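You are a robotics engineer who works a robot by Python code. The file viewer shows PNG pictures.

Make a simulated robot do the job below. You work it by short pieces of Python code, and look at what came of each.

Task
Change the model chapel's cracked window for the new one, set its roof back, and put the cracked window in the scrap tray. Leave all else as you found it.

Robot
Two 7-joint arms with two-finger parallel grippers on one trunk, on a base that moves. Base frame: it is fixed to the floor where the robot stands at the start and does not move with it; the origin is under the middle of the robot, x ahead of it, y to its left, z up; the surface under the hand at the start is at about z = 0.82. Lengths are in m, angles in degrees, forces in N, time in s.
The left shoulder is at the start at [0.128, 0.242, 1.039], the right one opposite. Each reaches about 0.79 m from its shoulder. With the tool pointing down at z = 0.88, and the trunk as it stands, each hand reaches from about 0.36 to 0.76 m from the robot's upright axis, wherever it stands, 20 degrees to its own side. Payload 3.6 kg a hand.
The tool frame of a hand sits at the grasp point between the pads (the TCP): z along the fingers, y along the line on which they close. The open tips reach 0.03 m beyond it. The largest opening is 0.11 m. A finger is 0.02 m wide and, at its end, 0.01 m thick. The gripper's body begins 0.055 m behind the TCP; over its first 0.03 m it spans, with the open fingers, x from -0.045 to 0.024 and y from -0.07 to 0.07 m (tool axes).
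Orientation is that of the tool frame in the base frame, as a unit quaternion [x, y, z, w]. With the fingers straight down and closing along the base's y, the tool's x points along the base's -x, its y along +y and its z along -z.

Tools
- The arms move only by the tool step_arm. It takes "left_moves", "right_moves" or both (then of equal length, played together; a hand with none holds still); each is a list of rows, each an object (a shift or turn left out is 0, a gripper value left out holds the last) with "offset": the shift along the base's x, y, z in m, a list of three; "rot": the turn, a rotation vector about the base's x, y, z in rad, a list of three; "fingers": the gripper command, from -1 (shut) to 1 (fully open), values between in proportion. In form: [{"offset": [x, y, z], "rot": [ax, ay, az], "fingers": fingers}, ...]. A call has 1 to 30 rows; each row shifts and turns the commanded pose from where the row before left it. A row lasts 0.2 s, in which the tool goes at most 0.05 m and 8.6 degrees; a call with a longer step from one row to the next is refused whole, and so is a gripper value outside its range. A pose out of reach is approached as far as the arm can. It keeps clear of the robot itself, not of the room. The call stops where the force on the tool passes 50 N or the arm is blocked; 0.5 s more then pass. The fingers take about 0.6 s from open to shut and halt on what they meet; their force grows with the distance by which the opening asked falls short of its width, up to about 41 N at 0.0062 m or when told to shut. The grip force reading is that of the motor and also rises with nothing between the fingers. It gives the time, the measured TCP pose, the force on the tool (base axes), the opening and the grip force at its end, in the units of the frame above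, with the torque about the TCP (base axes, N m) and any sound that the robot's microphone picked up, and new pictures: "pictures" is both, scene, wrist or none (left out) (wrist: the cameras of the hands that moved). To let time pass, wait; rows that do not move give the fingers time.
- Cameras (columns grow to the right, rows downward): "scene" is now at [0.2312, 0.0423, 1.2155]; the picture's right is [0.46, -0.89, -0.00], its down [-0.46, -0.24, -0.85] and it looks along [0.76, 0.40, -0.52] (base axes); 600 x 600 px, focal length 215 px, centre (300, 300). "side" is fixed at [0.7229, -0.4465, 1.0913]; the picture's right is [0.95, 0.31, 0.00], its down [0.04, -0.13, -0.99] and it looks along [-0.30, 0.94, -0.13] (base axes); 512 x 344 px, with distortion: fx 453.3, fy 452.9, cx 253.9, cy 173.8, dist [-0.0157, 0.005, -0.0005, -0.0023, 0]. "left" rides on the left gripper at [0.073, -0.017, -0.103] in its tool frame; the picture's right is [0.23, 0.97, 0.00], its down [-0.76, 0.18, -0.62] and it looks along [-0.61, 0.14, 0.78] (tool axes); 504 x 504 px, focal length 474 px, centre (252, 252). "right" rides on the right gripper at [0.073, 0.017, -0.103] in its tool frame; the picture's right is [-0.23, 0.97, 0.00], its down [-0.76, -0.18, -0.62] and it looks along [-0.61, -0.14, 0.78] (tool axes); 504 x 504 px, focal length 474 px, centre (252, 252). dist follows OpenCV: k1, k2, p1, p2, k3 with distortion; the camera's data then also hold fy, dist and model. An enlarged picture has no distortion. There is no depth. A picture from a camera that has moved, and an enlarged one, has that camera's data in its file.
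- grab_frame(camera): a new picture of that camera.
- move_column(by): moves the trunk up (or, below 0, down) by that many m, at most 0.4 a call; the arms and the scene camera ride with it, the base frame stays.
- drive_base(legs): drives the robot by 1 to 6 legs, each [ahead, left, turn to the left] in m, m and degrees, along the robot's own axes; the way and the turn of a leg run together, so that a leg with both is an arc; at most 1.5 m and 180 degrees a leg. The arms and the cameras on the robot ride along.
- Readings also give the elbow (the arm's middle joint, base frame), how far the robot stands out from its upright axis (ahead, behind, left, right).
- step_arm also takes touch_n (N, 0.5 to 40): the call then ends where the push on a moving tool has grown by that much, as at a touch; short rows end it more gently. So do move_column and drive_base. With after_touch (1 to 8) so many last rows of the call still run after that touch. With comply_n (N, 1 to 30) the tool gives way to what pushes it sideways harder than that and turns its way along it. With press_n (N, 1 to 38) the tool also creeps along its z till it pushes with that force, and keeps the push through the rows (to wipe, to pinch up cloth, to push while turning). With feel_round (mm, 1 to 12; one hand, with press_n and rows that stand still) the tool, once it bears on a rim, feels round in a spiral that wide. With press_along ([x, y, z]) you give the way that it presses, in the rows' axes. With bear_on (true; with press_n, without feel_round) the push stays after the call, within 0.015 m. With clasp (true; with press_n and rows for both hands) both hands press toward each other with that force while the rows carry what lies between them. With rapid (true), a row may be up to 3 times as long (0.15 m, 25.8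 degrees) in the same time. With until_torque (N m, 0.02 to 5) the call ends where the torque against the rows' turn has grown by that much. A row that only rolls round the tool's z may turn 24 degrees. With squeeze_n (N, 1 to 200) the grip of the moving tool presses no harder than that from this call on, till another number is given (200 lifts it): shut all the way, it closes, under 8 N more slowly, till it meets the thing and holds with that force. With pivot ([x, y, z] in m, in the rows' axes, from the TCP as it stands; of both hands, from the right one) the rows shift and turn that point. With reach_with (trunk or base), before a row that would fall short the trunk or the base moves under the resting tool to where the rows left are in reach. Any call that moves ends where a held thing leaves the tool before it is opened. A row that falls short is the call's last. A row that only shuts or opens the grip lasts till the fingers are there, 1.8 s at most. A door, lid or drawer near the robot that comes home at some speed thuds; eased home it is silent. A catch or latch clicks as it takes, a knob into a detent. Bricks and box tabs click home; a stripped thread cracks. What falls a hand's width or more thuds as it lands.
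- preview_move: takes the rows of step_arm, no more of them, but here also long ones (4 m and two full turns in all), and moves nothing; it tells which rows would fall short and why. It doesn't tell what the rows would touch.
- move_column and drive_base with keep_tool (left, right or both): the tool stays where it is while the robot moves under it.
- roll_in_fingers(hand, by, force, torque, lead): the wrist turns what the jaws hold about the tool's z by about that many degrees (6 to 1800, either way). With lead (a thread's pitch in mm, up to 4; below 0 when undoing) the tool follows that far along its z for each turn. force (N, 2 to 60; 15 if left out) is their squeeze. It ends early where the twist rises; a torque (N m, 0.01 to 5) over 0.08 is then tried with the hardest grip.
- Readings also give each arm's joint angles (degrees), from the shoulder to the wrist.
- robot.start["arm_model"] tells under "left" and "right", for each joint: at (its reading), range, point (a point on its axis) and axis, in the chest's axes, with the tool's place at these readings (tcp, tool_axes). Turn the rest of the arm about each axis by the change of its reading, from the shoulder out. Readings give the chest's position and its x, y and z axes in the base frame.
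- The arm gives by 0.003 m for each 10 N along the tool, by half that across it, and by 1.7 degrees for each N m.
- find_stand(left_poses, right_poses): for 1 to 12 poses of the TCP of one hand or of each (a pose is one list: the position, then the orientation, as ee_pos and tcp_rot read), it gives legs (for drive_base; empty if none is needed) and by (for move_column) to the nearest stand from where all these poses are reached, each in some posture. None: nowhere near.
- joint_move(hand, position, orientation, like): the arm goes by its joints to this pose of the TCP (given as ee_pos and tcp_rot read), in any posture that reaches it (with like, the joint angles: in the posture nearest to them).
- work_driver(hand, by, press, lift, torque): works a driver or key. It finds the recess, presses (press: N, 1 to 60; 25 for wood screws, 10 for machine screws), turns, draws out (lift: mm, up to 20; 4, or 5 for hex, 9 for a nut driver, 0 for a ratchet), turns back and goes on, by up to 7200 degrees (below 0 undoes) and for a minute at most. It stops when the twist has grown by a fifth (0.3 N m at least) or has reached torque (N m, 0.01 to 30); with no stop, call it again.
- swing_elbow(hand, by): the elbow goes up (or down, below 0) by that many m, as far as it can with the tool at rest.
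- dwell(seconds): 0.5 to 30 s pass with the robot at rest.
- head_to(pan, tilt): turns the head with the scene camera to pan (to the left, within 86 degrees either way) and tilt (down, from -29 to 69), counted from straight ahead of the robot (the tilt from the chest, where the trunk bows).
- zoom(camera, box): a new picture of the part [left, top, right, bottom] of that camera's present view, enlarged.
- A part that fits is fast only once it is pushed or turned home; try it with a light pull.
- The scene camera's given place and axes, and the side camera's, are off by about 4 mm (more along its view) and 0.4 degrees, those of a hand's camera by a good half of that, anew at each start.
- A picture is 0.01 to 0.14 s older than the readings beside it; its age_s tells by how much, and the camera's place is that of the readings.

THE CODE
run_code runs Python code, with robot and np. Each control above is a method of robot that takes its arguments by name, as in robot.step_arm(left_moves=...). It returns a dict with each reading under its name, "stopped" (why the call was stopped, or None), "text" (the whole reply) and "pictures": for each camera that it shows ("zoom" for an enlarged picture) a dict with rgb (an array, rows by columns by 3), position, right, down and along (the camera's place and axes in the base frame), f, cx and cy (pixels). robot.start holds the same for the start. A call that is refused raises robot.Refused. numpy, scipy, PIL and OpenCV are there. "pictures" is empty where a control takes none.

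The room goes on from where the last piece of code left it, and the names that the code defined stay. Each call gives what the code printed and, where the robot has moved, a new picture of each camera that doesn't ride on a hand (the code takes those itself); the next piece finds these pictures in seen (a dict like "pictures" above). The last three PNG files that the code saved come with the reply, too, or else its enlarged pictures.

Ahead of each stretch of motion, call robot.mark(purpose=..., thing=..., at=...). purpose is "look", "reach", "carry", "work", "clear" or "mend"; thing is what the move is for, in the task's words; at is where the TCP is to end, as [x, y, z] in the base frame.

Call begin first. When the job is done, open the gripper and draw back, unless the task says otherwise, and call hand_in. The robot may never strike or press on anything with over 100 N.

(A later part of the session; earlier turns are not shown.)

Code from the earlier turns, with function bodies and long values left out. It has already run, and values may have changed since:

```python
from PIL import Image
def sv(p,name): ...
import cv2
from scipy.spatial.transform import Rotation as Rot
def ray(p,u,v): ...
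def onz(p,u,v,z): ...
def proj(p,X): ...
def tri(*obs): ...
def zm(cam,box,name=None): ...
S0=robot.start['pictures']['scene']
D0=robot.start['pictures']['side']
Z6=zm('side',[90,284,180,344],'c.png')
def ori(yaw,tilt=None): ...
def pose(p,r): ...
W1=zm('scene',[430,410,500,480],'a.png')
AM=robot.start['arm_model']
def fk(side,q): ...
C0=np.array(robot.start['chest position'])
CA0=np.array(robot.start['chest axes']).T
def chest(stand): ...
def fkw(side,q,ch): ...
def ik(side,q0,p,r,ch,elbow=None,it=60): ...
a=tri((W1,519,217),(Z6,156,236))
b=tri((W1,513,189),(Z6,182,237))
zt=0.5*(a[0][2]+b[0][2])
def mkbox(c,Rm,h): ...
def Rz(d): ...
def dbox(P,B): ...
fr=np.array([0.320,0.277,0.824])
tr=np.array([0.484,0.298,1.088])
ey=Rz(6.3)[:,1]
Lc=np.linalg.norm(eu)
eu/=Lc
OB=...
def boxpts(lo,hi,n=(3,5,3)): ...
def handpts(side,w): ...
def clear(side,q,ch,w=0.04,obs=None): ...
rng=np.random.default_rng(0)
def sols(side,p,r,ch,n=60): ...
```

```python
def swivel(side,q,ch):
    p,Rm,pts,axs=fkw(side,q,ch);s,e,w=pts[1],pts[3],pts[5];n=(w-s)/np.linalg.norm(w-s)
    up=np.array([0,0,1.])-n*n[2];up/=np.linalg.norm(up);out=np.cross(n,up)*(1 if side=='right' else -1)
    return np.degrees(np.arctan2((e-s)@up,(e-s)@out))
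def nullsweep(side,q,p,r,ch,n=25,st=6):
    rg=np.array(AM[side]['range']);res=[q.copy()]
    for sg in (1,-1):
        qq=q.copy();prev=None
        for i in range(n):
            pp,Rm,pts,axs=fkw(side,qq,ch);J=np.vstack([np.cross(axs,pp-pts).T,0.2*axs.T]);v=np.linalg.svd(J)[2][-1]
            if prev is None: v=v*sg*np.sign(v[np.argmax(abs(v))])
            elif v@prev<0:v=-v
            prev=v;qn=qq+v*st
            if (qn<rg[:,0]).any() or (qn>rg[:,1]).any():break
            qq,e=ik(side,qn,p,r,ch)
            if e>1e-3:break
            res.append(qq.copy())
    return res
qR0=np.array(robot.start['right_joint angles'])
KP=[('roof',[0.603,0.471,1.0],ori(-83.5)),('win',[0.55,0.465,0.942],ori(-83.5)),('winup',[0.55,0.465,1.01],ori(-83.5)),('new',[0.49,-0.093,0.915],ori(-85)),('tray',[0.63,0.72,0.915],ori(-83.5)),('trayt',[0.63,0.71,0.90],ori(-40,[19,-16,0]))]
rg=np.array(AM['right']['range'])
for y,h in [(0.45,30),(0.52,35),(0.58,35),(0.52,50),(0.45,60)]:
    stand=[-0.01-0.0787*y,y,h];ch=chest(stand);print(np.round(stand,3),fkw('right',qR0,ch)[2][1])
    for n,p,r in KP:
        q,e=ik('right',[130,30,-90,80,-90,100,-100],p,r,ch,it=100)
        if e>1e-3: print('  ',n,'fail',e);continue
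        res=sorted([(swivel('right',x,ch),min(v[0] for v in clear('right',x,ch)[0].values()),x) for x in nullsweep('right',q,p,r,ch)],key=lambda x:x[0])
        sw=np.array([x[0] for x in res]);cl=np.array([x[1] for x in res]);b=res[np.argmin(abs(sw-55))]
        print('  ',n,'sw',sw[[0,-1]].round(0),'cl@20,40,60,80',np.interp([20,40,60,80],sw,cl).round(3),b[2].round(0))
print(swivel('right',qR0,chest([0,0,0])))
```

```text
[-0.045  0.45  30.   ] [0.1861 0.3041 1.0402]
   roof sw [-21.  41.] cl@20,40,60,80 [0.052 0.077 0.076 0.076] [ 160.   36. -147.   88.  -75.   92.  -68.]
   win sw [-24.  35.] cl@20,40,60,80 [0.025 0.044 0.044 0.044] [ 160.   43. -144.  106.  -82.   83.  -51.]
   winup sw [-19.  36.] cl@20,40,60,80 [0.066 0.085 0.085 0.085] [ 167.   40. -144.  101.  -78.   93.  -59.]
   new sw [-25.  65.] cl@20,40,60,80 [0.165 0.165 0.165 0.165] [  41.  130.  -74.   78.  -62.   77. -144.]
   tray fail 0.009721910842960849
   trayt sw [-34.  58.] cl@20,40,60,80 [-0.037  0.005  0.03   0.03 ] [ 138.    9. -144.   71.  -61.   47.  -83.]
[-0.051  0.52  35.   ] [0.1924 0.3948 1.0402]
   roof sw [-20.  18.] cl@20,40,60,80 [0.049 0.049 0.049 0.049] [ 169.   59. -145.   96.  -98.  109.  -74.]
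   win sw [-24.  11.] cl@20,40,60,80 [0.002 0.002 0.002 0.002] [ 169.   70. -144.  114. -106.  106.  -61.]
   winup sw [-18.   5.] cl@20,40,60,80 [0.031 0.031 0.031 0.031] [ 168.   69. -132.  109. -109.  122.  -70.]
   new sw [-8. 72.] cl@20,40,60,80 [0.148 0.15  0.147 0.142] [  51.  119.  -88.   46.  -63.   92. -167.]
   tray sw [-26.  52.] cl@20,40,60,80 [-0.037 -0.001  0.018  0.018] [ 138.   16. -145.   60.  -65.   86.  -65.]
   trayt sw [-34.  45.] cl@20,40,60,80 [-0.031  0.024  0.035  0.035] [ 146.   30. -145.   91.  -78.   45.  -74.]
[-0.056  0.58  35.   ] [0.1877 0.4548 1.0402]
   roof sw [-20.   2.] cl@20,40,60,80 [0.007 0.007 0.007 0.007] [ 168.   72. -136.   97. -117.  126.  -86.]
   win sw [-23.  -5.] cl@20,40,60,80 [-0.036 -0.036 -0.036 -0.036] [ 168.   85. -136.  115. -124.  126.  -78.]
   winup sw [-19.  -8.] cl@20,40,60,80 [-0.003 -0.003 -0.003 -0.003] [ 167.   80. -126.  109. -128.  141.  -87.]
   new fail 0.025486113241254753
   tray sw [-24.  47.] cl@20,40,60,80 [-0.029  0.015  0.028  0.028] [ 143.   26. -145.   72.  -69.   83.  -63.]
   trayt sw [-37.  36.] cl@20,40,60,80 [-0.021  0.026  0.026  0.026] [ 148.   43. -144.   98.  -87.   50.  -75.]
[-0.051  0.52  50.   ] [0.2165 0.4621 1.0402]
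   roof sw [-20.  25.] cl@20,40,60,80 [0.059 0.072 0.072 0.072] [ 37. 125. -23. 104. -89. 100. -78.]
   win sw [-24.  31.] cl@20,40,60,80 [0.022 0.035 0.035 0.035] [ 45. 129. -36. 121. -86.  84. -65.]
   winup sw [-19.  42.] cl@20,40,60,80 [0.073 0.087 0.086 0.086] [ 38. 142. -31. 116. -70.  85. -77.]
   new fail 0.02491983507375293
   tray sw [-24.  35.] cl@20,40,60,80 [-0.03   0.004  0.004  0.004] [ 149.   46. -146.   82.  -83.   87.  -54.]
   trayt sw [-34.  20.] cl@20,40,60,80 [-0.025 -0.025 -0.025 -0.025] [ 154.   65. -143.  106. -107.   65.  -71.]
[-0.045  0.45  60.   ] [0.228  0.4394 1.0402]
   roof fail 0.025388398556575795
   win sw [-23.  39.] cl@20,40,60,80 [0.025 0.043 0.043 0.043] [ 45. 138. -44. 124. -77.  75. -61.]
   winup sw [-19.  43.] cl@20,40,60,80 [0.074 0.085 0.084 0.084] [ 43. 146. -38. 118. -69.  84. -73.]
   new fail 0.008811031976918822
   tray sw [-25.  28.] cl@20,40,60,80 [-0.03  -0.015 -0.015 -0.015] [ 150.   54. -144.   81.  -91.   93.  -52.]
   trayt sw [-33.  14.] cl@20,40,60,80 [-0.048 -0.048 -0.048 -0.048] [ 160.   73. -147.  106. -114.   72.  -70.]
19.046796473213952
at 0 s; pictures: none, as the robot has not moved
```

```python
qL0=np.array(robot.start['left_joint angles'])
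def tl(yaw,a,b=0):
    # a: fingers lean toward +y (about chapel x axis); b: fingers lean toward +x
    return Rot.from_rotvec(np.radians(-b)*Rz(yaw+90)[:,1])*Rot.from_rotvec(np.radians(a)*Rz(yaw+90)[:,0])*ori(yaw)
KP=[('right','roof0',[0.603,0.471,1.03],tl(-83.5,0)),('right','roof20',[0.604,0.464,1.0],tl(-83.5,20)),('right','win',[0.55,0.465,0.942],ori(-83.5)),('right','new',[0.49,-0.093,0.915],ori(-85)),
    ('left','win',[0.55,0.465,0.942],ori(-83.5)),('left','tray',[0.61,0.72,0.915],ori(-83.5))]
def ev(side,p,r,ch):
    q,e=ik(side,[130,20,-90,70,-90,100,-100] if side=='right' else [30,140,-20,80,150,-90,-20],p,r,ch,it=100)
    if e>1e-3: return 'fail %.3f'%e
    res=sorted([(swivel(side,x,ch),min(v[0] for v in clear(side,x,ch)[0].values()),x) for x in nullsweep(side,q,p,r,ch)],key=lambda x:x[0])
    sw=np.array([x[0] for x in res]);cl=np.array([x[1] for x in res]);b=res[np.argmin(abs(sw-45))]
    return 'sw',sw[[0,-1]].round(0),'cl@0,20,40,60',np.interp([0,20,40,60],sw,cl).round(3),b[2].round(0)
for y,h in [(0.3,5),(0.36,5),(0.42,5),(0.48,5),(0.36,15),(0.42,-5),(0.55,-25)]:
    stand=[-0.005-0.0787*y,y,h];ch=chest(stand);print(np.round(stand,3),fkw('right',qR0,ch)[2][1],fkw('left',qL0,ch)[2][1])
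    for s,n,p,r in KP: print('  ',s,n,ev(s,p,r,ch))
print(swivel('left',qL0,chest([0,0,0])))
```

```text
[-0.029  0.3    5.   ] [0.1195 0.0699 1.0402] [0.0774 0.5515 1.0402]
   right roof0 fail 0.039
   right roof20 fail 0.004
   right win ('sw', array([-22.,  35.]), 'cl@0,20,40,60', array([-0.026, -0.01 ,  0.   ,  0.   ]), array([ 127.,  -23., -114.,   33.,  -89.,  108.,  -74.]))
   right new ('sw', array([-25.,  11.]), 'cl@0,20,40,60', array([0.209, 0.217, 0.217, 0.217]), array([ 163.,   72., -144.,  106., -109.,  104.,  -97.]))
   left win fail 0.060
   left tray ('sw', array([-1., 33.]), 'cl@0,20,40,60', array([-0.011, -0.007,  0.   ,  0.   ]), array([-49., 147.,  49.,  53., 152., -98., -48.]))
[-0.033  0.36   5.   ] [0.1148 0.1299 1.0402] [0.0727 0.6115 1.0402]
   right roof0 fail 0.018
   right roof20 ('sw', array([-45.,  67.]), 'cl@0,20,40,60', array([0.014, 0.032, 0.047, 0.058]), array([ 136.,   -7., -128.,   42.,  -52.,   91.,  -83.]))
   right win ('sw', array([-25.,  73.]), 'cl@0,20,40,60', array([-0.032, -0.001,  0.02 ,  0.029]), array([ 136.,  -10., -123.,   56.,  -73.,   94.,  -67.]))
   right new ('sw', array([-25.,   8.]), 'cl@0,20,40,60', array([0.211, 0.217, 0.217, 0.217]), array([ 165.,   76., -146.,   97., -113.,  109., -110.]))
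   left win fail 0.124
   left tray ('sw', array([ 2., 17.]), 'cl@0,20,40,60', array([0.015, 0.016, 0.016, 0.016]), array([ -56.,  147.,   69.,   59.,  141., -106.,  -32.]))
[-0.038  0.42   5.   ] [0.1101 0.1899 1.0402] [0.068  0.6715 1.0402]
   right roof0 ('sw', array([-19.,  68.]), 'cl@0,20,40,60', array([0.021, 0.038, 0.055, 0.068]), array([ 135.,  -12., -123.,   29.,  -85.,  120.,  -96.]))
   right roof20 ('sw', array([-45.,  62.]), 'cl@0,20,40,60', array([0.016, 0.038, 0.058, 0.071]), array([ 139.,    4., -127.,   54.,  -54.,   87.,  -82.]))
   right win ('sw', array([-23.,  68.]), 'cl@0,20,40,60', array([-0.031,  0.005,  0.028,  0.036]), array([ 140.,   -0., -126.,   69.,  -71.,   88.,  -65.]))
   right new ('sw', array([-24.,   5.]), 'cl@0,20,40,60', array([0.212, 0.217, 0.217, 0.217]), array([ 162.,   78., -143.,   86., -117.,  112., -123.]))
   left win fail 0.184
   left tray fail 0.013
[-0.043  0.48   5.   ] [0.1054 0.2499 1.0402] [0.0633 0.7315 1.0402]
   right roof0 ('sw', array([-19.,  65.]), 'cl@0,20,40,60', array([0.018, 0.047, 0.072, 0.068]), array([ 141.,   -0., -127.,   47.,  -77.,  110.,  -91.]))
   right roof20 ('sw', array([-43.,  59.]), 'cl@0,20,40,60', array([0.012, 0.04 , 0.062, 0.076]), array([ 142.,   11., -131.,   62.,  -51.,   85.,  -86.]))
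   right win ('sw', array([-24.,  65.]), 'cl@0,20,40,60', array([-0.031,  0.009,  0.031,  0.039]), array([ 143.,    8., -130.,   78.,  -70.,   84.,  -66.]))
   right new ('sw', array([-26.,   8.]), 'cl@0,20,40,60', array([0.211, 0.217, 0.217, 0.217]), array([ 159.,   77., -143.,   72., -115.,  111., -135.]))
   left win fail 0.246
   left tray fail 0.051
[-0.033  0.36  15.   ] [0.1525 0.1592 1.0402] [0.0274 0.6261 1.0402]
   right roof0 ('sw', array([-17.,  66.]), 'cl@0,20,40,60', array([0.013, 0.04 , 0.065, 0.068]), array([ 140.,   -2., -127.,   45.,  -77.,  111.,  -82.]))
   right roof20 ('sw', array([-43.,  61.]), 'cl@0,20,40,60', array([0.041, 0.058, 0.072, 0.084]), array([ 144.,   11., -133.,   66.,  -49.,   78.,  -72.]))
   right win ('sw', array([-24.,  65.]), 'cl@0,20,40,60', array([-0.016,  0.011,  0.036,  0.042]), array([ 141.,    7., -126.,   76.,  -73.,   87.,  -55.]))
   right new ('sw', array([-23.,  25.]), 'cl@0,20,40,60', array([0.198, 0.198, 0.198, 0.198]), array([  37.,  116.,  -33.,  101.,  -94.,   90., -110.]))
   left win fail 0.230
   left tray fail 0.062
[-0.038  0.42  -5.   ] [0.0679 0.1677 1.0402] [0.11   0.6493 1.0402]
   right roof0 fail 0.029
   right roof20 fail 0.003
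   right win ('sw', array([-23.,  65.]), 'cl@0,20,40,60', array([-0.022, -0.003,  0.012,  0.02 ]), array([ 133.,  -17., -121.,   47.,  -75.,   98.,  -78.]))
   right new ('sw', array([-24.,  27.]), 'cl@0,20,40,60', array([0.211, 0.217, 0.217, 0.217]), array([ 149.,   56., -143.,   79.,  -93.,   94., -118.]))
   left win fail 0.075
   left tray ('sw', array([-1., 47.]), 'cl@0,20,40,60', array([0.048, 0.048, 0.05 , 0.051]), array([-34., 144.,  31.,  76., 154., -83., -38.]))
[ -0.048   0.55  -25.   ] [-0.035   0.2767  1.0402] [0.1693 0.7148 1.0402]
   right roof0 fail 0.075
   right roof20 fail 0.053
   right win fail 0.029
   right new fail 0.046
   left win ('sw', array([-3., 18.]), 'cl@0,20,40,60', array([-0.034, -0.006, -0.006, -0.006]), array([ -47.,  147.,   70.,   90.,  143., -102.,   26.]))
   left tray ('sw', array([-5., 61.]), 'cl@0,20,40,60', array([0.089, 0.087, 0.086, 0.084]), array([-11., 135.,   8.,  96., 151., -74., -27.]))
37.46435157951976
at 0 s; pictures: none, as the robot has not moved
```

```python
def ev(side,p,r,ch,seed):
    q,e=ik(side,seed,p,r,ch,it=100)
    if e>1e-3: return 'fail %.3f'%e
    res=sorted([(swivel(side,x,ch),min(v[0] for v in clear(side,x,ch)[0].values()),x) for x in nullsweep(side,q,p,r,ch)],key=lambda x:x[0])
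    sw=np.array([x[0] for x in res]);cl=np.array([x[1] for x in res]);b=res[np.argmin(abs(sw-45))]
    return 'sw %s cl@0,20,40,60 %s q %s'%(sw[[0,-1]].round(0),np.interp([0,20,40,60],sw,cl).round(3),b[2].round(0))
sA=[140,0,120,70,-110,-88,-120];sB=[140,0,120,70,20,88,0];sC=[30,140,-20,80,150,-90,-20];sR=[130,20,-90,70,-90,100,-100]
for y,h in [(0.42,5),(0.46,5),(0.40,10),(0.52,-3)]:
    stand=[-0.005-0.0787*y,y,h];ch=chest(stand);print(np.round(stand,3),fkw('right',qR0,ch)[2][1],fkw('left',qL0,ch)[2][1])
    for s,n,p,r in KP:
        for sd in ([sR] if s=='right' else [sA,sB]): print('  ',s,n,ev(s,p,r,ch,sd))
ch=chest([0,0,0])
for n,p,r in [('roof',[0.603,0.471,1.03],ori(-83.5)),('win',[0.55,0.465,0.942],ori(-83.5)),('down',[0.5,0.2,0.91],ori(-83.5))]:
    print(n,ev('left',p,r,ch,sC))
G1=zm('side',[130,15,240,125],'a.png');print(G1['f'],proj(G1,fkw('left',qL0,ch)[2]))
```

```text
[-0.038  0.42   5.   ] [0.1101 0.1899 1.0402] [0.068  0.6715 1.0402]
   right roof0 sw [-19.  68.] cl@0,20,40,60 [0.021 0.038 0.055 0.068] q [ 135.  -12. -123.   29.  -85.  120.  -96.]
   right roof20 sw [-45.  62.] cl@0,20,40,60 [0.016 0.038 0.058 0.071] q [ 139.    4. -127.   54.  -54.   87.  -82.]
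   right win sw [-23.  68.] cl@0,20,40,60 [-0.031  0.005  0.028  0.036] q [ 140.   -0. -126.   69.  -71.   88.  -65.]
   right new sw [-24.   5.] cl@0,20,40,60 [0.212 0.217 0.217 0.217] q [ 162.   78. -143.   86. -117.  112. -123.]
   left win fail 0.064
   left win fail 0.115
   left tray sw [128. 143.] cl@0,20,40,60 [0.024 0.024 0.024 0.024] q [ 138.  -17.  145.   60. -115.  -86.  -84.]
   left tray sw [128. 143.] cl@0,20,40,60 [0.024 0.024 0.024 0.024] q [138. -17. 146.  60.  15.  86.  47.]
[-0.041  0.46   5.   ] [0.1069 0.2299 1.0402] [0.0648 0.7115 1.0402]
   right roof0 sw [-17.  67.] cl@0,20,40,60 [0.018 0.045 0.069 0.07 ] q [ 140.   -4. -127.   43.  -77.  111.  -92.]
   right roof20 sw [-43.  60.] cl@0,20,40,60 [0.014 0.04  0.061 0.075] q [ 141.    9. -131.   60.  -51.   85.  -85.]
   right win sw [-24.  66.] cl@0,20,40,60 [-0.032  0.008  0.03   0.038] q [ 141.    6. -126.   76.  -73.   86.  -65.]
   right new sw [-25.   7.] cl@0,20,40,60 [0.211 0.217 0.217 0.217] q [ 161.   78. -143.   77. -116.  111. -131.]
   left win fail 0.076
   left win fail 0.122
   left tray sw [131. 131.] cl@0,20,40,60 [0.02 0.02 0.02 0.02] q [ 137.  -22.  144.   60. -111.  -87.  -80.]
   left tray sw [130. 130.] cl@0,20,40,60 [0.021 0.021 0.021 0.021] q [138. -22. 146.  60.  17.  87.  50.]
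[-0.036  0.4   10.   ] [0.1311 0.1837 1.0402] [0.0472 0.6598 1.0402]
   right roof0 sw [-17.  67.] cl@0,20,40,60 [0.014 0.04  0.064 0.07 ] q [ 139.   -4. -124.   42.  -81.  113.  -87.]
   right roof20 sw [-43.  63.] cl@0,20,40,60 [0.029 0.049 0.066 0.079] q [ 142.    9. -130.   62.  -52.   82.  -77.]
   right win sw [-24.  70.] cl@0,20,40,60 [-0.025  0.007  0.032  0.039] q [ 141.    5. -126.   75.  -73.   87.  -60.]
   right new sw [-11.  -0.] cl@0,20,40,60 [0.209 0.209 0.209 0.209] q [  36.   96.  -13.   92. -124.  118. -124.]
   left win fail 0.073
   left win fail 0.120
   left tray sw [130. 145.] cl@0,20,40,60 [0.009 0.009 0.009 0.009] q [ 133.  -19.  144.   49. -112.  -92.  -79.]
   left tray sw [130. 142.] cl@0,20,40,60 [0.009 0.009 0.009 0.009] q [133. -18. 144.  49.  14.  92.  46.]
[-0.046  0.52  -3.   ] [0.0688 0.2716 1.0402] [0.0941 0.7543 1.0402]
   right roof0 sw [-19.  64.] cl@0,20,40,60 [0.026 0.042 0.056 0.067] q [ 134.  -12. -124.   26.  -86.  121. -108.]
   right roof20 sw [-45.  62.] cl@0,20,40,60 [0.001 0.028 0.049 0.062] q [ 137.    1. -130.   47.  -52.   94.  -97.]
   right win sw [-23.  68.] cl@0,20,40,60 [-0.023  0.005  0.024  0.033] q [ 140.    2. -127.   69.  -71.   88.  -75.]
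   right new sw [-25.  31.] cl@0,20,40,60 [0.207 0.217 0.217 0.217] q [ 143.   56. -147.   54.  -89.   98. -142.]
   left win fail 0.062
   left win fail 0.063
   left tray sw [131. 131.] cl@0,20,40,60 [0.032 0.032 0.032 0.032] q [ 142.  -23.  144.   72. -112.  -82.  -82.]
   left tray sw [131. 131.] cl@0,20,40,60 [0.032 0.032 0.032 0.032] q [142. -22. 145.  72.  21.  82.  51.]
roof sw [-23.  33.] cl@0,20,40,60 [0.037 0.067 0.073 0.073] q [ -28.  138.   35.   56.  164. -112.  -49.]
win sw [-9. 54.] cl@0,20,40,60 [-0.013  0.008  0.025  0.032] q [-15. 135.  10.  83. 157. -82. -57.]
down sw [-1. 41.] cl@0,20,40,60 [-0.022 -0.001  0.024  0.026] q [-25. 147.  40. 113. 142. -72. -10.]
1419.8 [[-222.6599  399.8576]
 [-134.1052  392.5956]
 [-135.4652  279.5992]
 [ -96.0272   54.1931]
 [  37.5992   59.0504]
 [ 287.1903  124.9078]
 [ 288.6654  207.0845]]
at 0 s; pictures: a.png
```

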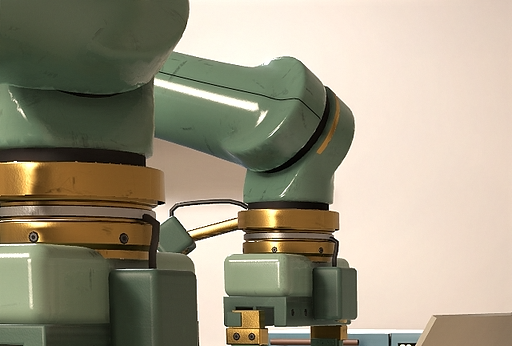

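```python
def clear(side,q,ch,w=0.04,obs=None):
    p,Rm,pts,axs=fkw(side,q,ch)
    H,hr=handpts(side,w);H=H@Rm.T+p
    seg=lambda a,b,n:np.linspace(a,b,n)
    A=np.vstack([seg(pts[1],pts[3],12),seg(pts[3],pts[4],4),seg(pts[4],pts[5],10)]);ar=np.r_[np.full(12,0.056),np.full(4,0.048),np.linspace(0.042,0.034,10)]
    out={}
    for n,B in (obs or OB).items():
        out[n]=(round(float((dbox(A,B)-ar).min()),3),round(float((dbox(H,B)-hr).min()),3))
    return out,pts[3]
sA=[140,0,-120,70,150,-88,20];sB=[140,0,-120,70,-70,88,-100]
for y,h in [(0.42,5),(0.46,5),(0.48,0),(0.52,-3)]:
    stand=[-0.005-0.0787*y,y,h];ch=chest(stand);print(np.round(stand,3),fkw('right',qR0,ch)[2][1],fkw('left',qL0,ch)[2][1])
    for s,n,p,r in KP+[('left','winup',[0.55,0.465,1.02],ori(-83.5)),('left','trayt',[0.62,0.73,0.90],tl(-110,0,25))]:
        for sd in ([sR] if s=='right' else [sA,sB]): print('  ',s,n,ev(s,p,r,ch,sd))
```

```text
[-0.038  0.42   5.   ] [0.1101 0.1899 1.0402] [0.068  0.6715 1.0402]
   right roof0 sw [-19.  68.] cl@0,20,40,60 [0.025 0.042 0.059 0.072] q [ 135.  -12. -123.   29.  -85.  120.  -96.]
   right roof20 sw [-45.  62.] cl@0,20,40,60 [0.02  0.042 0.063 0.077] q [ 139.    4. -127.   54.  -54.   87.  -82.]
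   right win sw [-23.  68.] cl@0,20,40,60 [-0.027  0.009  0.034  0.042] q [ 140.   -0. -126.   69.  -71.   88.  -65.]
   right new sw [-24.   5.] cl@0,20,40,60 [0.216 0.223 0.223 0.223] q [ 162.   78. -143.   86. -117.  112. -123.]
   left win sw [-34.  49.] cl@0,20,40,60 [-0.032  0.005  0.033  0.039] q [ 139.   -2. -124.   67.  160.  -89.   -9.]
   left win fail 0.255
   left tray sw [-44.  48.] cl@0,20,40,60 [0.04  0.04  0.041 0.042] q [ 135.   21. -138.   60.  158.  -89.  -39.]
   left tray fail 0.155
   left winup sw [-25.  34.] cl@0,20,40,60 [0.017 0.054 0.077 0.077] q [ 139.   -1. -112.   59.  163. -109.   -0.]
   left winup fail 0.265
   left trayt sw [-74.  45.] cl@0,20,40,60 [0.058 0.054 0.047 0.045] q [ 144.   32. -146.   84.  138.  -45.  -74.]
   left trayt fail 0.108
[-0.041  0.46   5.   ] [0.1069 0.2299 1.0402] [0.0648 0.7115 1.0402]
   right roof0 sw [-17.  67.] cl@0,20,40,60 [0.022 0.049 0.073 0.076] q [ 140.   -4. -127.   43.  -77.  111.  -92.]
   right roof20 sw [-43.  60.] cl@0,20,40,60 [0.018 0.044 0.067 0.081] q [ 141.    9. -131.   60.  -51.   85.  -85.]
   right win sw [-24.  66.] cl@0,20,40,60 [-0.028  0.013  0.036  0.044] q [ 141.    6. -126.   76.  -73.   86.  -65.]
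   right new sw [-25.   7.] cl@0,20,40,60 [0.215 0.223 0.223 0.223] q [ 161.   78. -143.   77. -116.  111. -131.]
   left win sw [-39.  46.] cl@0,20,40,60 [-0.033  0.001  0.029  0.032] q [ 137.   -9. -124.   59.  163.  -92.   -8.]
   left win fail 0.276
   left tray sw [-45.  49.] cl@0,20,40,60 [0.05  0.049 0.049 0.048] q [ 135.   16. -137.   60.  160.  -89.  -36.]
   left tray fail 0.146
   left winup sw [-28.  33.] cl@0,20,40,60 [0.019 0.05  0.068 0.068] q [ 137.   -8. -110.   49.  164. -113.    2.]
   left winup fail 0.285
   left trayt sw [-76.  47.] cl@0,20,40,60 [0.064 0.059 0.053 0.051] q [ 142.   28. -142.   85.  133.  -46.  -66.]
   left trayt fail 0.100
[-0.043  0.48   0.   ] [0.0847 0.2379 1.0402] [0.0848 0.7213 1.0402]
   right roof0 sw [-19.  68.] cl@0,20,40,60 [0.028 0.045 0.061 0.073] q [ 135.  -12. -123.   28.  -85.  120. -102.]
   right roof20 sw [-45.  64.] cl@0,20,40,60 [0.008 0.034 0.057 0.072] q [ 138.    2. -128.   50.  -53.   91.  -91.]
   right win sw [-23.  68.] cl@0,20,40,60 [-0.021  0.012  0.031  0.04 ] q [ 140.    1. -126.   70.  -71.   88.  -71.]
   right new sw [-25.  22.] cl@0,20,40,60 [0.214 0.223 0.223 0.223] q [ 153.   65. -147.   69.  -99.  100. -132.]
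   left win sw [-37.  47.] cl@0,20,40,60 [-0.038  0.003  0.034  0.038] q [ 139.   -4. -125.   64.  162.  -90.   -5.]
   left win fail 0.268
   left tray sw [-38.  52.] cl@0,20,40,60 [0.065 0.064 0.062 0.061] q [ 139.   23. -139.   68.  157.  -86.  -32.]
   left tray fail 0.143
   left winup sw [-26.  35.] cl@0,20,40,60 [0.012 0.048 0.073 0.073] q [ 139.   -3. -112.   56.  164. -110.    4.]
   left winup fail 0.278
   left trayt sw [-67.  43.] cl@0,20,40,60 [0.068 0.064 0.058 0.057] q [ 146.   33. -146.   91.  128.  -45.  -60.]
   left trayt fail 0.104
[-0.046  0.52  -3.   ] [0.0688 0.2716 1.0402] [0.0941 0.7543 1.0402]
   right roof0 sw [-19.  64.] cl@0,20,40,60 [0.03  0.046 0.06  0.071] q [ 134.  -12. -124.   26.  -86.  121. -108.]
   right roof20 sw [-45.  62.] cl@0,20,40,60 [0.005 0.032 0.055 0.068] q [ 137.    1. -130.   47.  -52.   94.  -97.]
   right win sw [-23.  68.] cl@0,20,40,60 [-0.017  0.011  0.03   0.039] q [ 140.    2. -127.   69.  -71.   88.  -75.]
   right new sw [-25.  31.] cl@0,20,40,60 [0.209 0.223 0.223 0.223] q [ 143.   56. -147.   54.  -89.   98. -142.]
   left win sw [-39.  47.] cl@0,20,40,60 [-0.038 -0.001  0.032  0.038] q [ 136.   -5. -123.   61.  161.  -93.   -0.]
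   left win fail 0.258
   left tray sw [-38.  49.] cl@0,20,40,60 [0.077 0.075 0.072 0.071] q [ 140.   23. -140.   72.  156.  -84.  -28.]
   left tray fail 0.136
   left winup sw [-26.  34.] cl@0,20,40,60 [0.009 0.041 0.065 0.065] q [ 137.   -5. -111.   51.  164. -112.    7.]
   left winup fail 0.282
   left trayt sw [-63.  42.] cl@0,20,40,60 [0.072 0.069 0.064 0.063] q [ 147.   34. -144.   94.  123.  -46.  -51.]
   left trayt fail 0.100
at 0 s; pictures: none, as the robot has not moved
```

```python
from scipy.spatial.transform import Slerp
from scipy.interpolate import PchipInterpolator
ST=dict(robot.start)
def upd(r,show=True,sides=('left','right')):
    global ST
    ST.update({k:v for k,v in r.items() if k!='pictures'})
    if show:
        print('\n'.join(l for l in r['text'].split('\n') if not any(l.startswith(s+'_') for s in ('left','right') if s not in sides)));
        if r.get('stopped'):print('STOPPED',r['stopped'])
    return r
def cur(s): return np.array(ST[s+'_ee_pos']),Rot.from_quat(ST[s+'_tcp_rot'])
def chn(): return np.array(ST['chest position']),np.array(ST['chest axes']).T
def fw(w): return float(np.clip(2*w/0.11-1,-1,1))
def path(start,wps,v=0.03,wv=6.5,n=None):
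    P=np.array([start[0]]+[w[0] for w in wps],float);Rs=Rot.concatenate([start[1]]+[w[1] for w in wps])
    d=np.maximum(np.linalg.norm(np.diff(P,axis=0),axis=1)/v,[np.degrees((Rs[i+1]*Rs[i].inv()).magnitude())/wv for i in range(len(P)-1)])+1e-6
    s=np.r_[0,np.cumsum(d)];N=n or max(2,int(np.ceil(s[-1]))+2)
    wgt=np.minimum(1,np.minimum(np.arange(1,N+1),np.arange(N,0,-1))/3.);t=np.clip(np.cumsum(wgt)/wgt.sum()*s[-1],0,s[-1])
    f=PchipInterpolator(s,P);g=Slerp(s,Rs)
    return [(f(x),g(x)) for x in t]
def torows(start,poses,w=None,w0=None):
    rows=[];p,r=start
    for i,(pp,rr) in enumerate(poses):
        row={'offset':[float(x) for x in pp-p],'rot':[float(x) for x in (rr*r.inv()).as_rotvec()]}
        if w is not None: row['fingers']=fw(w)
        rows.append(row);p,r=pp,rr
    return rows
def sim(side,poses,w=0.05,ch=None,q=None,every=3):
    ch=ch or chn();q=np.array(ST[side+'_joint angles'] if q is None else q,float)
    for i,(p,r) in enumerate(poses):
        q,e=ik(side,q,p,r,ch);c,el=clear(side,q,ch,w)
        if i%every==every-1 or i==len(poses)-1: print(i,p.round(3),q.round(0),'e%.3f sw%.0f'%(e,swivel(side,q,ch)),{k:v for k,v in c.items() if min(v)<0.08})
    return q
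def go(side,wps,w=None,v=0.03,wv=6.5,n=None,show=True,**kw):
    s=cur(side);rows=torows(s,path(s,wps,v,wv,n),w)
    return upd(robot.step_arm(**{side+'_moves':rows},**kw),show,(side,))
def chk(side,wps,w=0.05,v=0.03,wv=6.5,every=3):
    s=cur(side);ps=path(s,wps,v,wv);print(len(ps),'rows');q=sim(side,ps,w,every=every);print(robot.preview_move(**{side+'_moves':torows(s,ps)})['text']);return q
wp=[([0.62,-0.18,1.025],ori(-88.5))]
q=chk('right',wp)
for f in (0.8,0.9,1,1.05):
    c=chest([-0.041*f,0.455*f,5*f]);print(fkw('right',q,c)[0],clear('right',q,c,0.05),clear('left',qL0,c,0.11)[0]['card'])
robot.mark(purpose='reach',thing='roof',at=[0.62,-0.18,1.025])
go('right',wp,w=0.055)
q=np.array(ST['right_joint angles'])
for f in (0.3,0.6,0.8,0.9,1,1.05):
    c=chest([-0.041*f,0.455*f,5*f]);print(fkw('right',q,c)[0],clear('right',q,c,0.05),clear('left',qL0,c,0.11)[0]['card'])
```

```text
16 rows
2 [0.442 0.001 1.011] [ 136.   13.  -92.  101.  -97.  109. -116.] e0.000 sw18 {}
5 [ 0.486 -0.044  1.014] [ 136.   19.  -95.   97.  -99.  111. -108.] e0.000 sw17 {}
8 [ 0.531 -0.089  1.018] [ 137.   24.  -99.   91. -101.  113. -101.] e0.000 sw17 {}
11 [ 0.575 -0.135  1.021] [ 137.   26. -103.   82. -103.  116.  -95.] e0.000 sw16 {'shelf': (0.093, 0.07)}
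14 [ 0.615 -0.175  1.025] [ 136.   26. -106.   71. -105.  118.  -90.] e0.000 sw17 {'shelf': (0.084, 0.061)}
15 [ 0.62  -0.18   1.025] [ 136.   25. -106.   70. -105.  118.  -89.] e0.000 sw17 {'shelf': (0.084, 0.061)}
every row is in reach
[0.5982 0.2276 1.025 ] ({'card': (0.144, 0.067), 'shelf': (0.084, 0.061), 'bracket': (0.369, 0.324), 'wall': (0.183, 0.154), 'chapel': (0.323, 0.195), 'table': (0.219, 0.173)}, array([0.3805, 0.0414, 1.1729])) (0.23, 0.13)
[0.5952 0.2786 1.025 ] ({'card': (0.115, 0.045), 'shelf': (0.084, 0.061), 'bracket': (0.32, 0.281), 'wall': (0.182, 0.152), 'chapel': (0.3, 0.151), 'table': (0.218, 0.173)}, array([0.3792, 0.0905, 1.1729])) (0.231, 0.166)
[0.5923 0.3297 1.025 ] ({'card': (0.091, 0.047), 'shelf': (0.084, 0.061), 'bracket': (0.272, 0.24), 'wall': (0.181, 0.151), 'chapel': (0.282, 0.113), 'table': (0.217, 0.173)}, array([0.3779, 0.1397, 1.1729])) (0.233, 0.207)
[0.5907 0.3552 1.025 ] ({'card': (0.081, 0.049), 'shelf': (0.084, 0.061), 'bracket': (0.248, 0.221), 'wall': (0.18, 0.15), 'chapel': (0.276, 0.098), 'table': (0.217, 0.173)}, array([0.3772, 0.1643, 1.1729])) (0.237, 0.229)
time: 4.2
right_ee_pos: [0.6199, -0.1823, 1.0267]
right_tcp_rot: [0.698, 0.716, 0.002, -0.001]
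right_contact_force: [-0.2, 0.5, -0.1]
right_ft_torque: [0.02, -0.04, 0.04]
right_grip_width: 0.0544
right_grip_force: 0.1
right_joint angles: [136.5, 25.8, -106.5, 69.9, -104.4, 118.0, -89.6]
right_elbow: [0.3876, -0.3518, 1.1752]
right joints allow a turn about the tool's z of: [280.0, -80.0]
trunk travel left (down, up): [-0.158, 0.605]
robot x, y, heading: [0.0008, -0.0021, -0.1]
stands out: [0.676, 0.277, 0.531, 0.427]
chest position: [0.1091, -0.0003, 1.0459]
chest axes: [[0.9531, 0.0, -0.3026], [0.0, 1.0, -0.0001], [0.3026, 0.0001, 0.9531]]
head pan, tilt: [27.6, 31.5]
[ 0.6111 -0.0295  1.0274] ({'card': (0.341, 0.255), 'shelf': (0.082, 0.059), 'bracket': (0.622, 0.561), 'wall': (0.19, 0.161), 'chapel': (0.506, 0.397), 'table': (0.224, 0.175)}, array([ 0.3848, -0.206 ,  1.1746])) (0.178, 0.082)
[0.603  0.1233 1.0274] ({'card': (0.214, 0.134), 'shelf': (0.082, 0.059), 'bracket': (0.471, 0.416), 'wall': (0.186, 0.158), 'chapel': (0.389, 0.278), 'table': (0.221, 0.175)}, array([ 0.3814, -0.059 ,  1.1746])) (0.192, 0.096)
[0.5973 0.2253 1.0274] ({'card': (0.147, 0.068), 'shelf': (0.082, 0.059), 'bracket': (0.372, 0.325), 'wall': (0.184, 0.155), 'chapel': (0.327, 0.198), 'table': (0.219, 0.175)}, array([0.3789, 0.0391, 1.1746])) (0.23, 0.13)
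[0.5944 0.2763 1.0274] ({'card': (0.118, 0.044), 'shelf': (0.082, 0.059), 'bracket': (0.323, 0.281), 'wall': (0.183, 0.153), 'chapel': (0.303, 0.154), 'table': (0.218, 0.175)}, array([0.3776, 0.0882, 1.1746])) (0.231, 0.166)
[0.5914 0.3273 1.0274] ({'card': (0.093, 0.046), 'shelf': (0.082, 0.059), 'bracket': (0.274, 0.24), 'wall': (0.182, 0.152), 'chapel': (0.286, 0.116), 'table': (0.218, 0.175)}, array([0.3763, 0.1374, 1.1746])) (0.233, 0.207)
[0.5899 0.3528 1.0274] ({'card': (0.084, 0.047), 'shelf': (0.082, 0.059), 'bracket': (0.25, 0.222), 'wall': (0.181, 0.151), 'chapel': (0.279, 0.101), 'table': (0.217, 0.175)}, array([0.3756, 0.1619, 1.1746])) (0.237, 0.229)
at 4 s; pictures: scene, side
```

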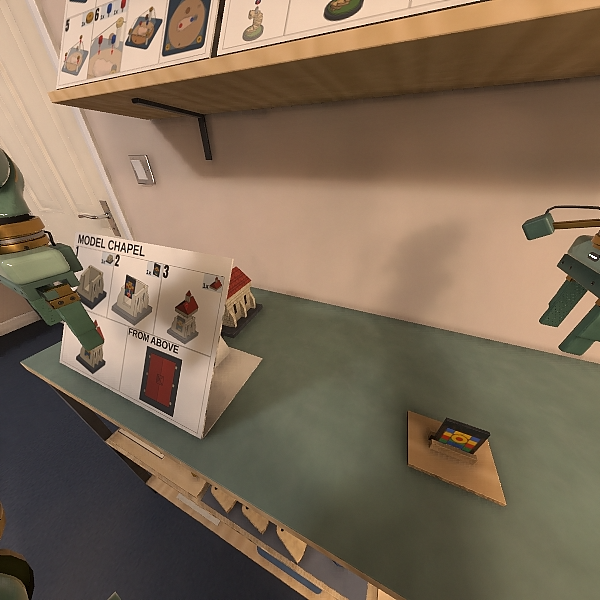

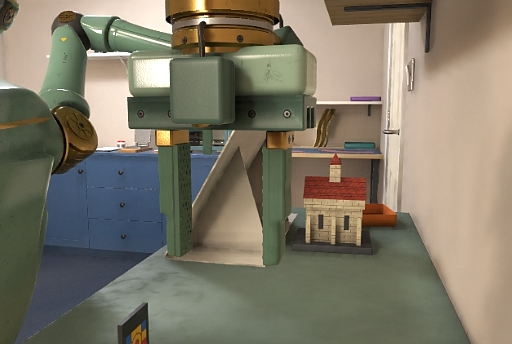

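```python
W2=zm('scene',[425,405,505,485],'a.png')
F1s=zm('scene',[520,285,600,365]);F1d=zm('side',[150,170,310,280]);F1p=cur('right')
S1=seen['scene']
robot.mark(purpose='reach',thing='roof',at=[0.592,0.328,1.026])
r=upd(robot.drive_base(legs=[[-0.022,0.457,5.0]]))
H1=robot.grab_frame(camera='right')['pictures']['right'];sv(H1,'b.png')
F2d=zm('side',[270,130,400,270],'c.png');F2p=cur('right')
```

```text
time: 7.6
left_ee_pos: [0.2152, 0.9413, 1.0219]
left_tcp_rot: [-0.046, 0.999, 0.0, -0.001]
left_contact_force: [0.2, 1.0, -0.2]
left_ft_torque: [-0.01, 0.01, 0.0]
left_grip_width: 0.1099
left_grip_force: 0.1
left_joint angles: [48.8, 146.7, -32.6, 125.3, 161.8, -89.1, 23.3]
left_elbow: [-0.0642, 0.8814, 1.2668]
right_ee_pos: [0.5915, 0.3304, 1.0266]
right_tcp_rot: [0.665, 0.747, 0.002, -0.001]
right_contact_force: [-0.3, 0.7, -0.7]
right_ft_torque: [0.0, 0.0, -0.02]
right_grip_width: 0.0544
right_grip_force: 0.0
right_joint angles: [136.5, 25.8, -106.4, 70.0, -104.4, 118.0, -89.5]
right_elbow: [0.3766, 0.1367, 1.1722]
trunk travel left (down, up): [-0.158, 0.605]
robot x, y, heading: [-0.0424, 0.4542, 5.2]
stands out: [0.676, 0.28, 0.532, 0.427]
chest position: [0.067, 0.4652, 1.0456]
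chest axes: [[0.9492, 0.0859, -0.3027], [-0.0902, 0.9959, -0.0004], [0.3014, 0.0277, 0.9531]]
head pan, tilt: [27.6, 31.5]
at 8 s; pictures: scene, side, a.png, b.png, c.png
```

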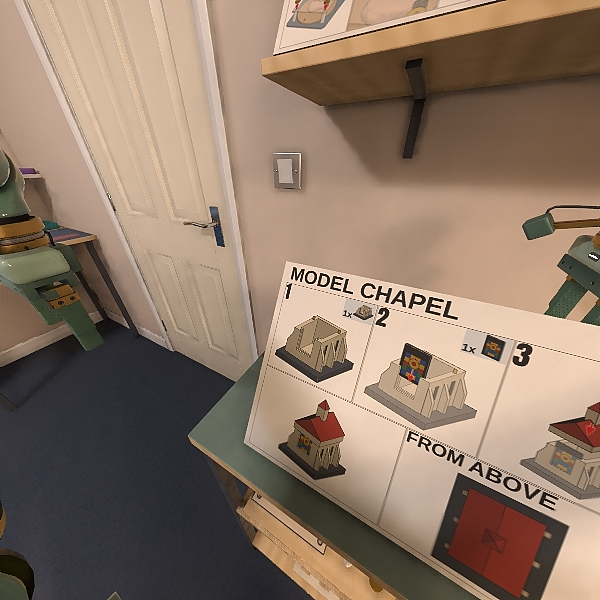

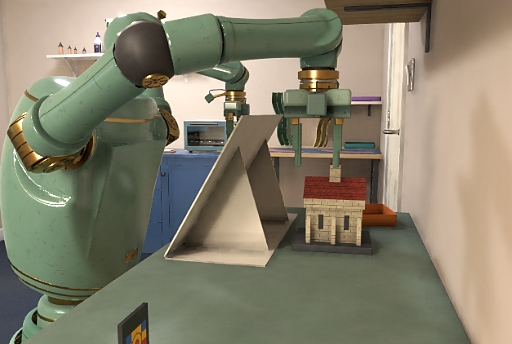

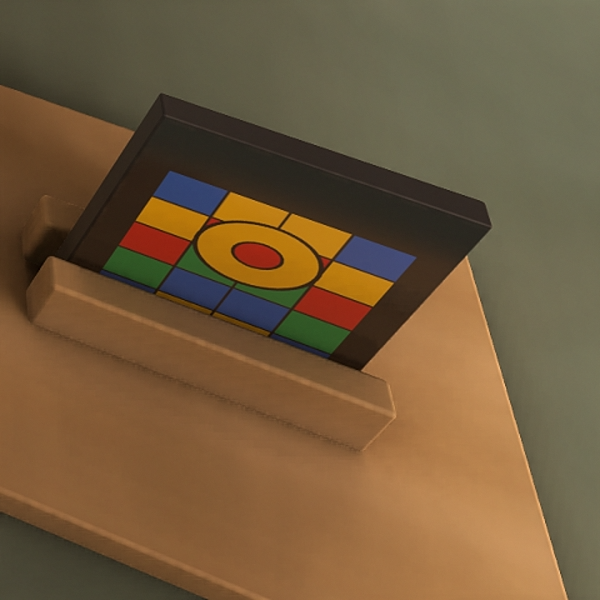

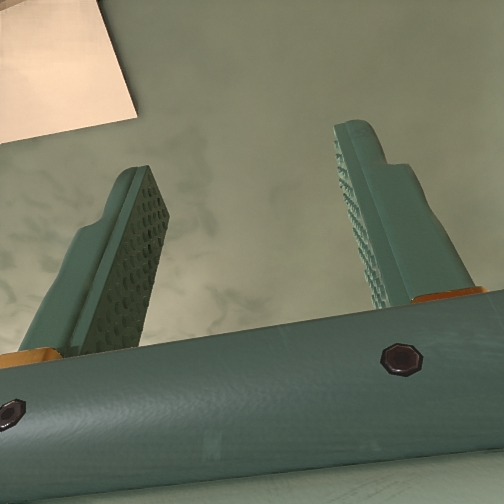

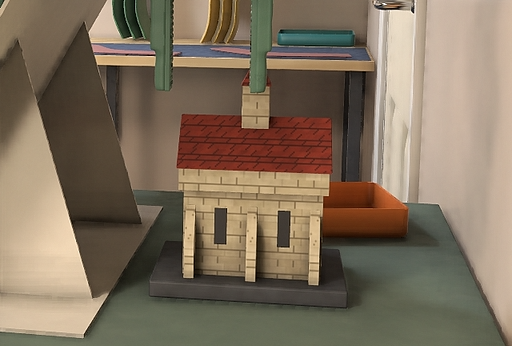

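```python
def show(p,name,pts=(),lines=(),sc=2,crop=None,gain=1.0):
    im=np.asarray(p['rgb']).astype('float32');x0=y0=0
    if gain!=1: im=255*(im/255)**(1/gain)
    im=im.astype('uint8')
    if crop: x0,y0,x1,y1=crop;im=im[y0:y1,x0:x1]
    im=cv2.resize(im,None,fx=sc,fy=sc,interpolation=cv2.INTER_CUBIC)
    f=lambda X:tuple(int(round(c*16)) for c in ((proj(p,X)-[x0,y0])*sc-0.5))
    for X in pts: cv2.circle(im,f(X),40,(0,255,255),1,cv2.LINE_AA,4)
    for a,b in lines: cv2.line(im,f(a),f(b),(0,255,255),1,cv2.LINE_AA,4)
    Image.fromarray(im).save(name)
def tips(ps,w): return [ps[0]+ps[1].apply([sx*0.01,sy*w/2,0.03]) for sx in(-1,1) for sy in(-1,1)]
F2d=zm('side',[280,135,366,193])
show(F1d,'a.png',tips(F1p,0.0544));show(F2d,'b.png',tips(F2p,0.0544));show(H1,'c.png',tips(F2p,0.0544))
print(onz(H1,136.5,117,0.824))
S2=seen['scene']
print(tri((S1,79,231),(S2,287,261)),tri((S2,287,261),(D0,282.5,115)),tri((S1,21,362),(S2,188,435)),tri((S1,51,101),(S2,262,74)))
```

```text
[0.5083 0.2864 0.824 ]
(array([0.4346, 0.7019, 1.0959]), [0.001010430995274287, 0.001010430995274499]) (array([0.4339, 0.7027, 1.0891]), [0.005449476415206293, 0.0054494764152062235]) (array([0.2415, 0.7789, 0.8319]), [0.00022179801351893824, 0.00022179801351902031]) (array([0.5341, 0.8111, 1.3381]), [0.0019554817114138708, 0.0019554817114142767])
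at 8 s; pictures: a.png, b.png, c.png
```

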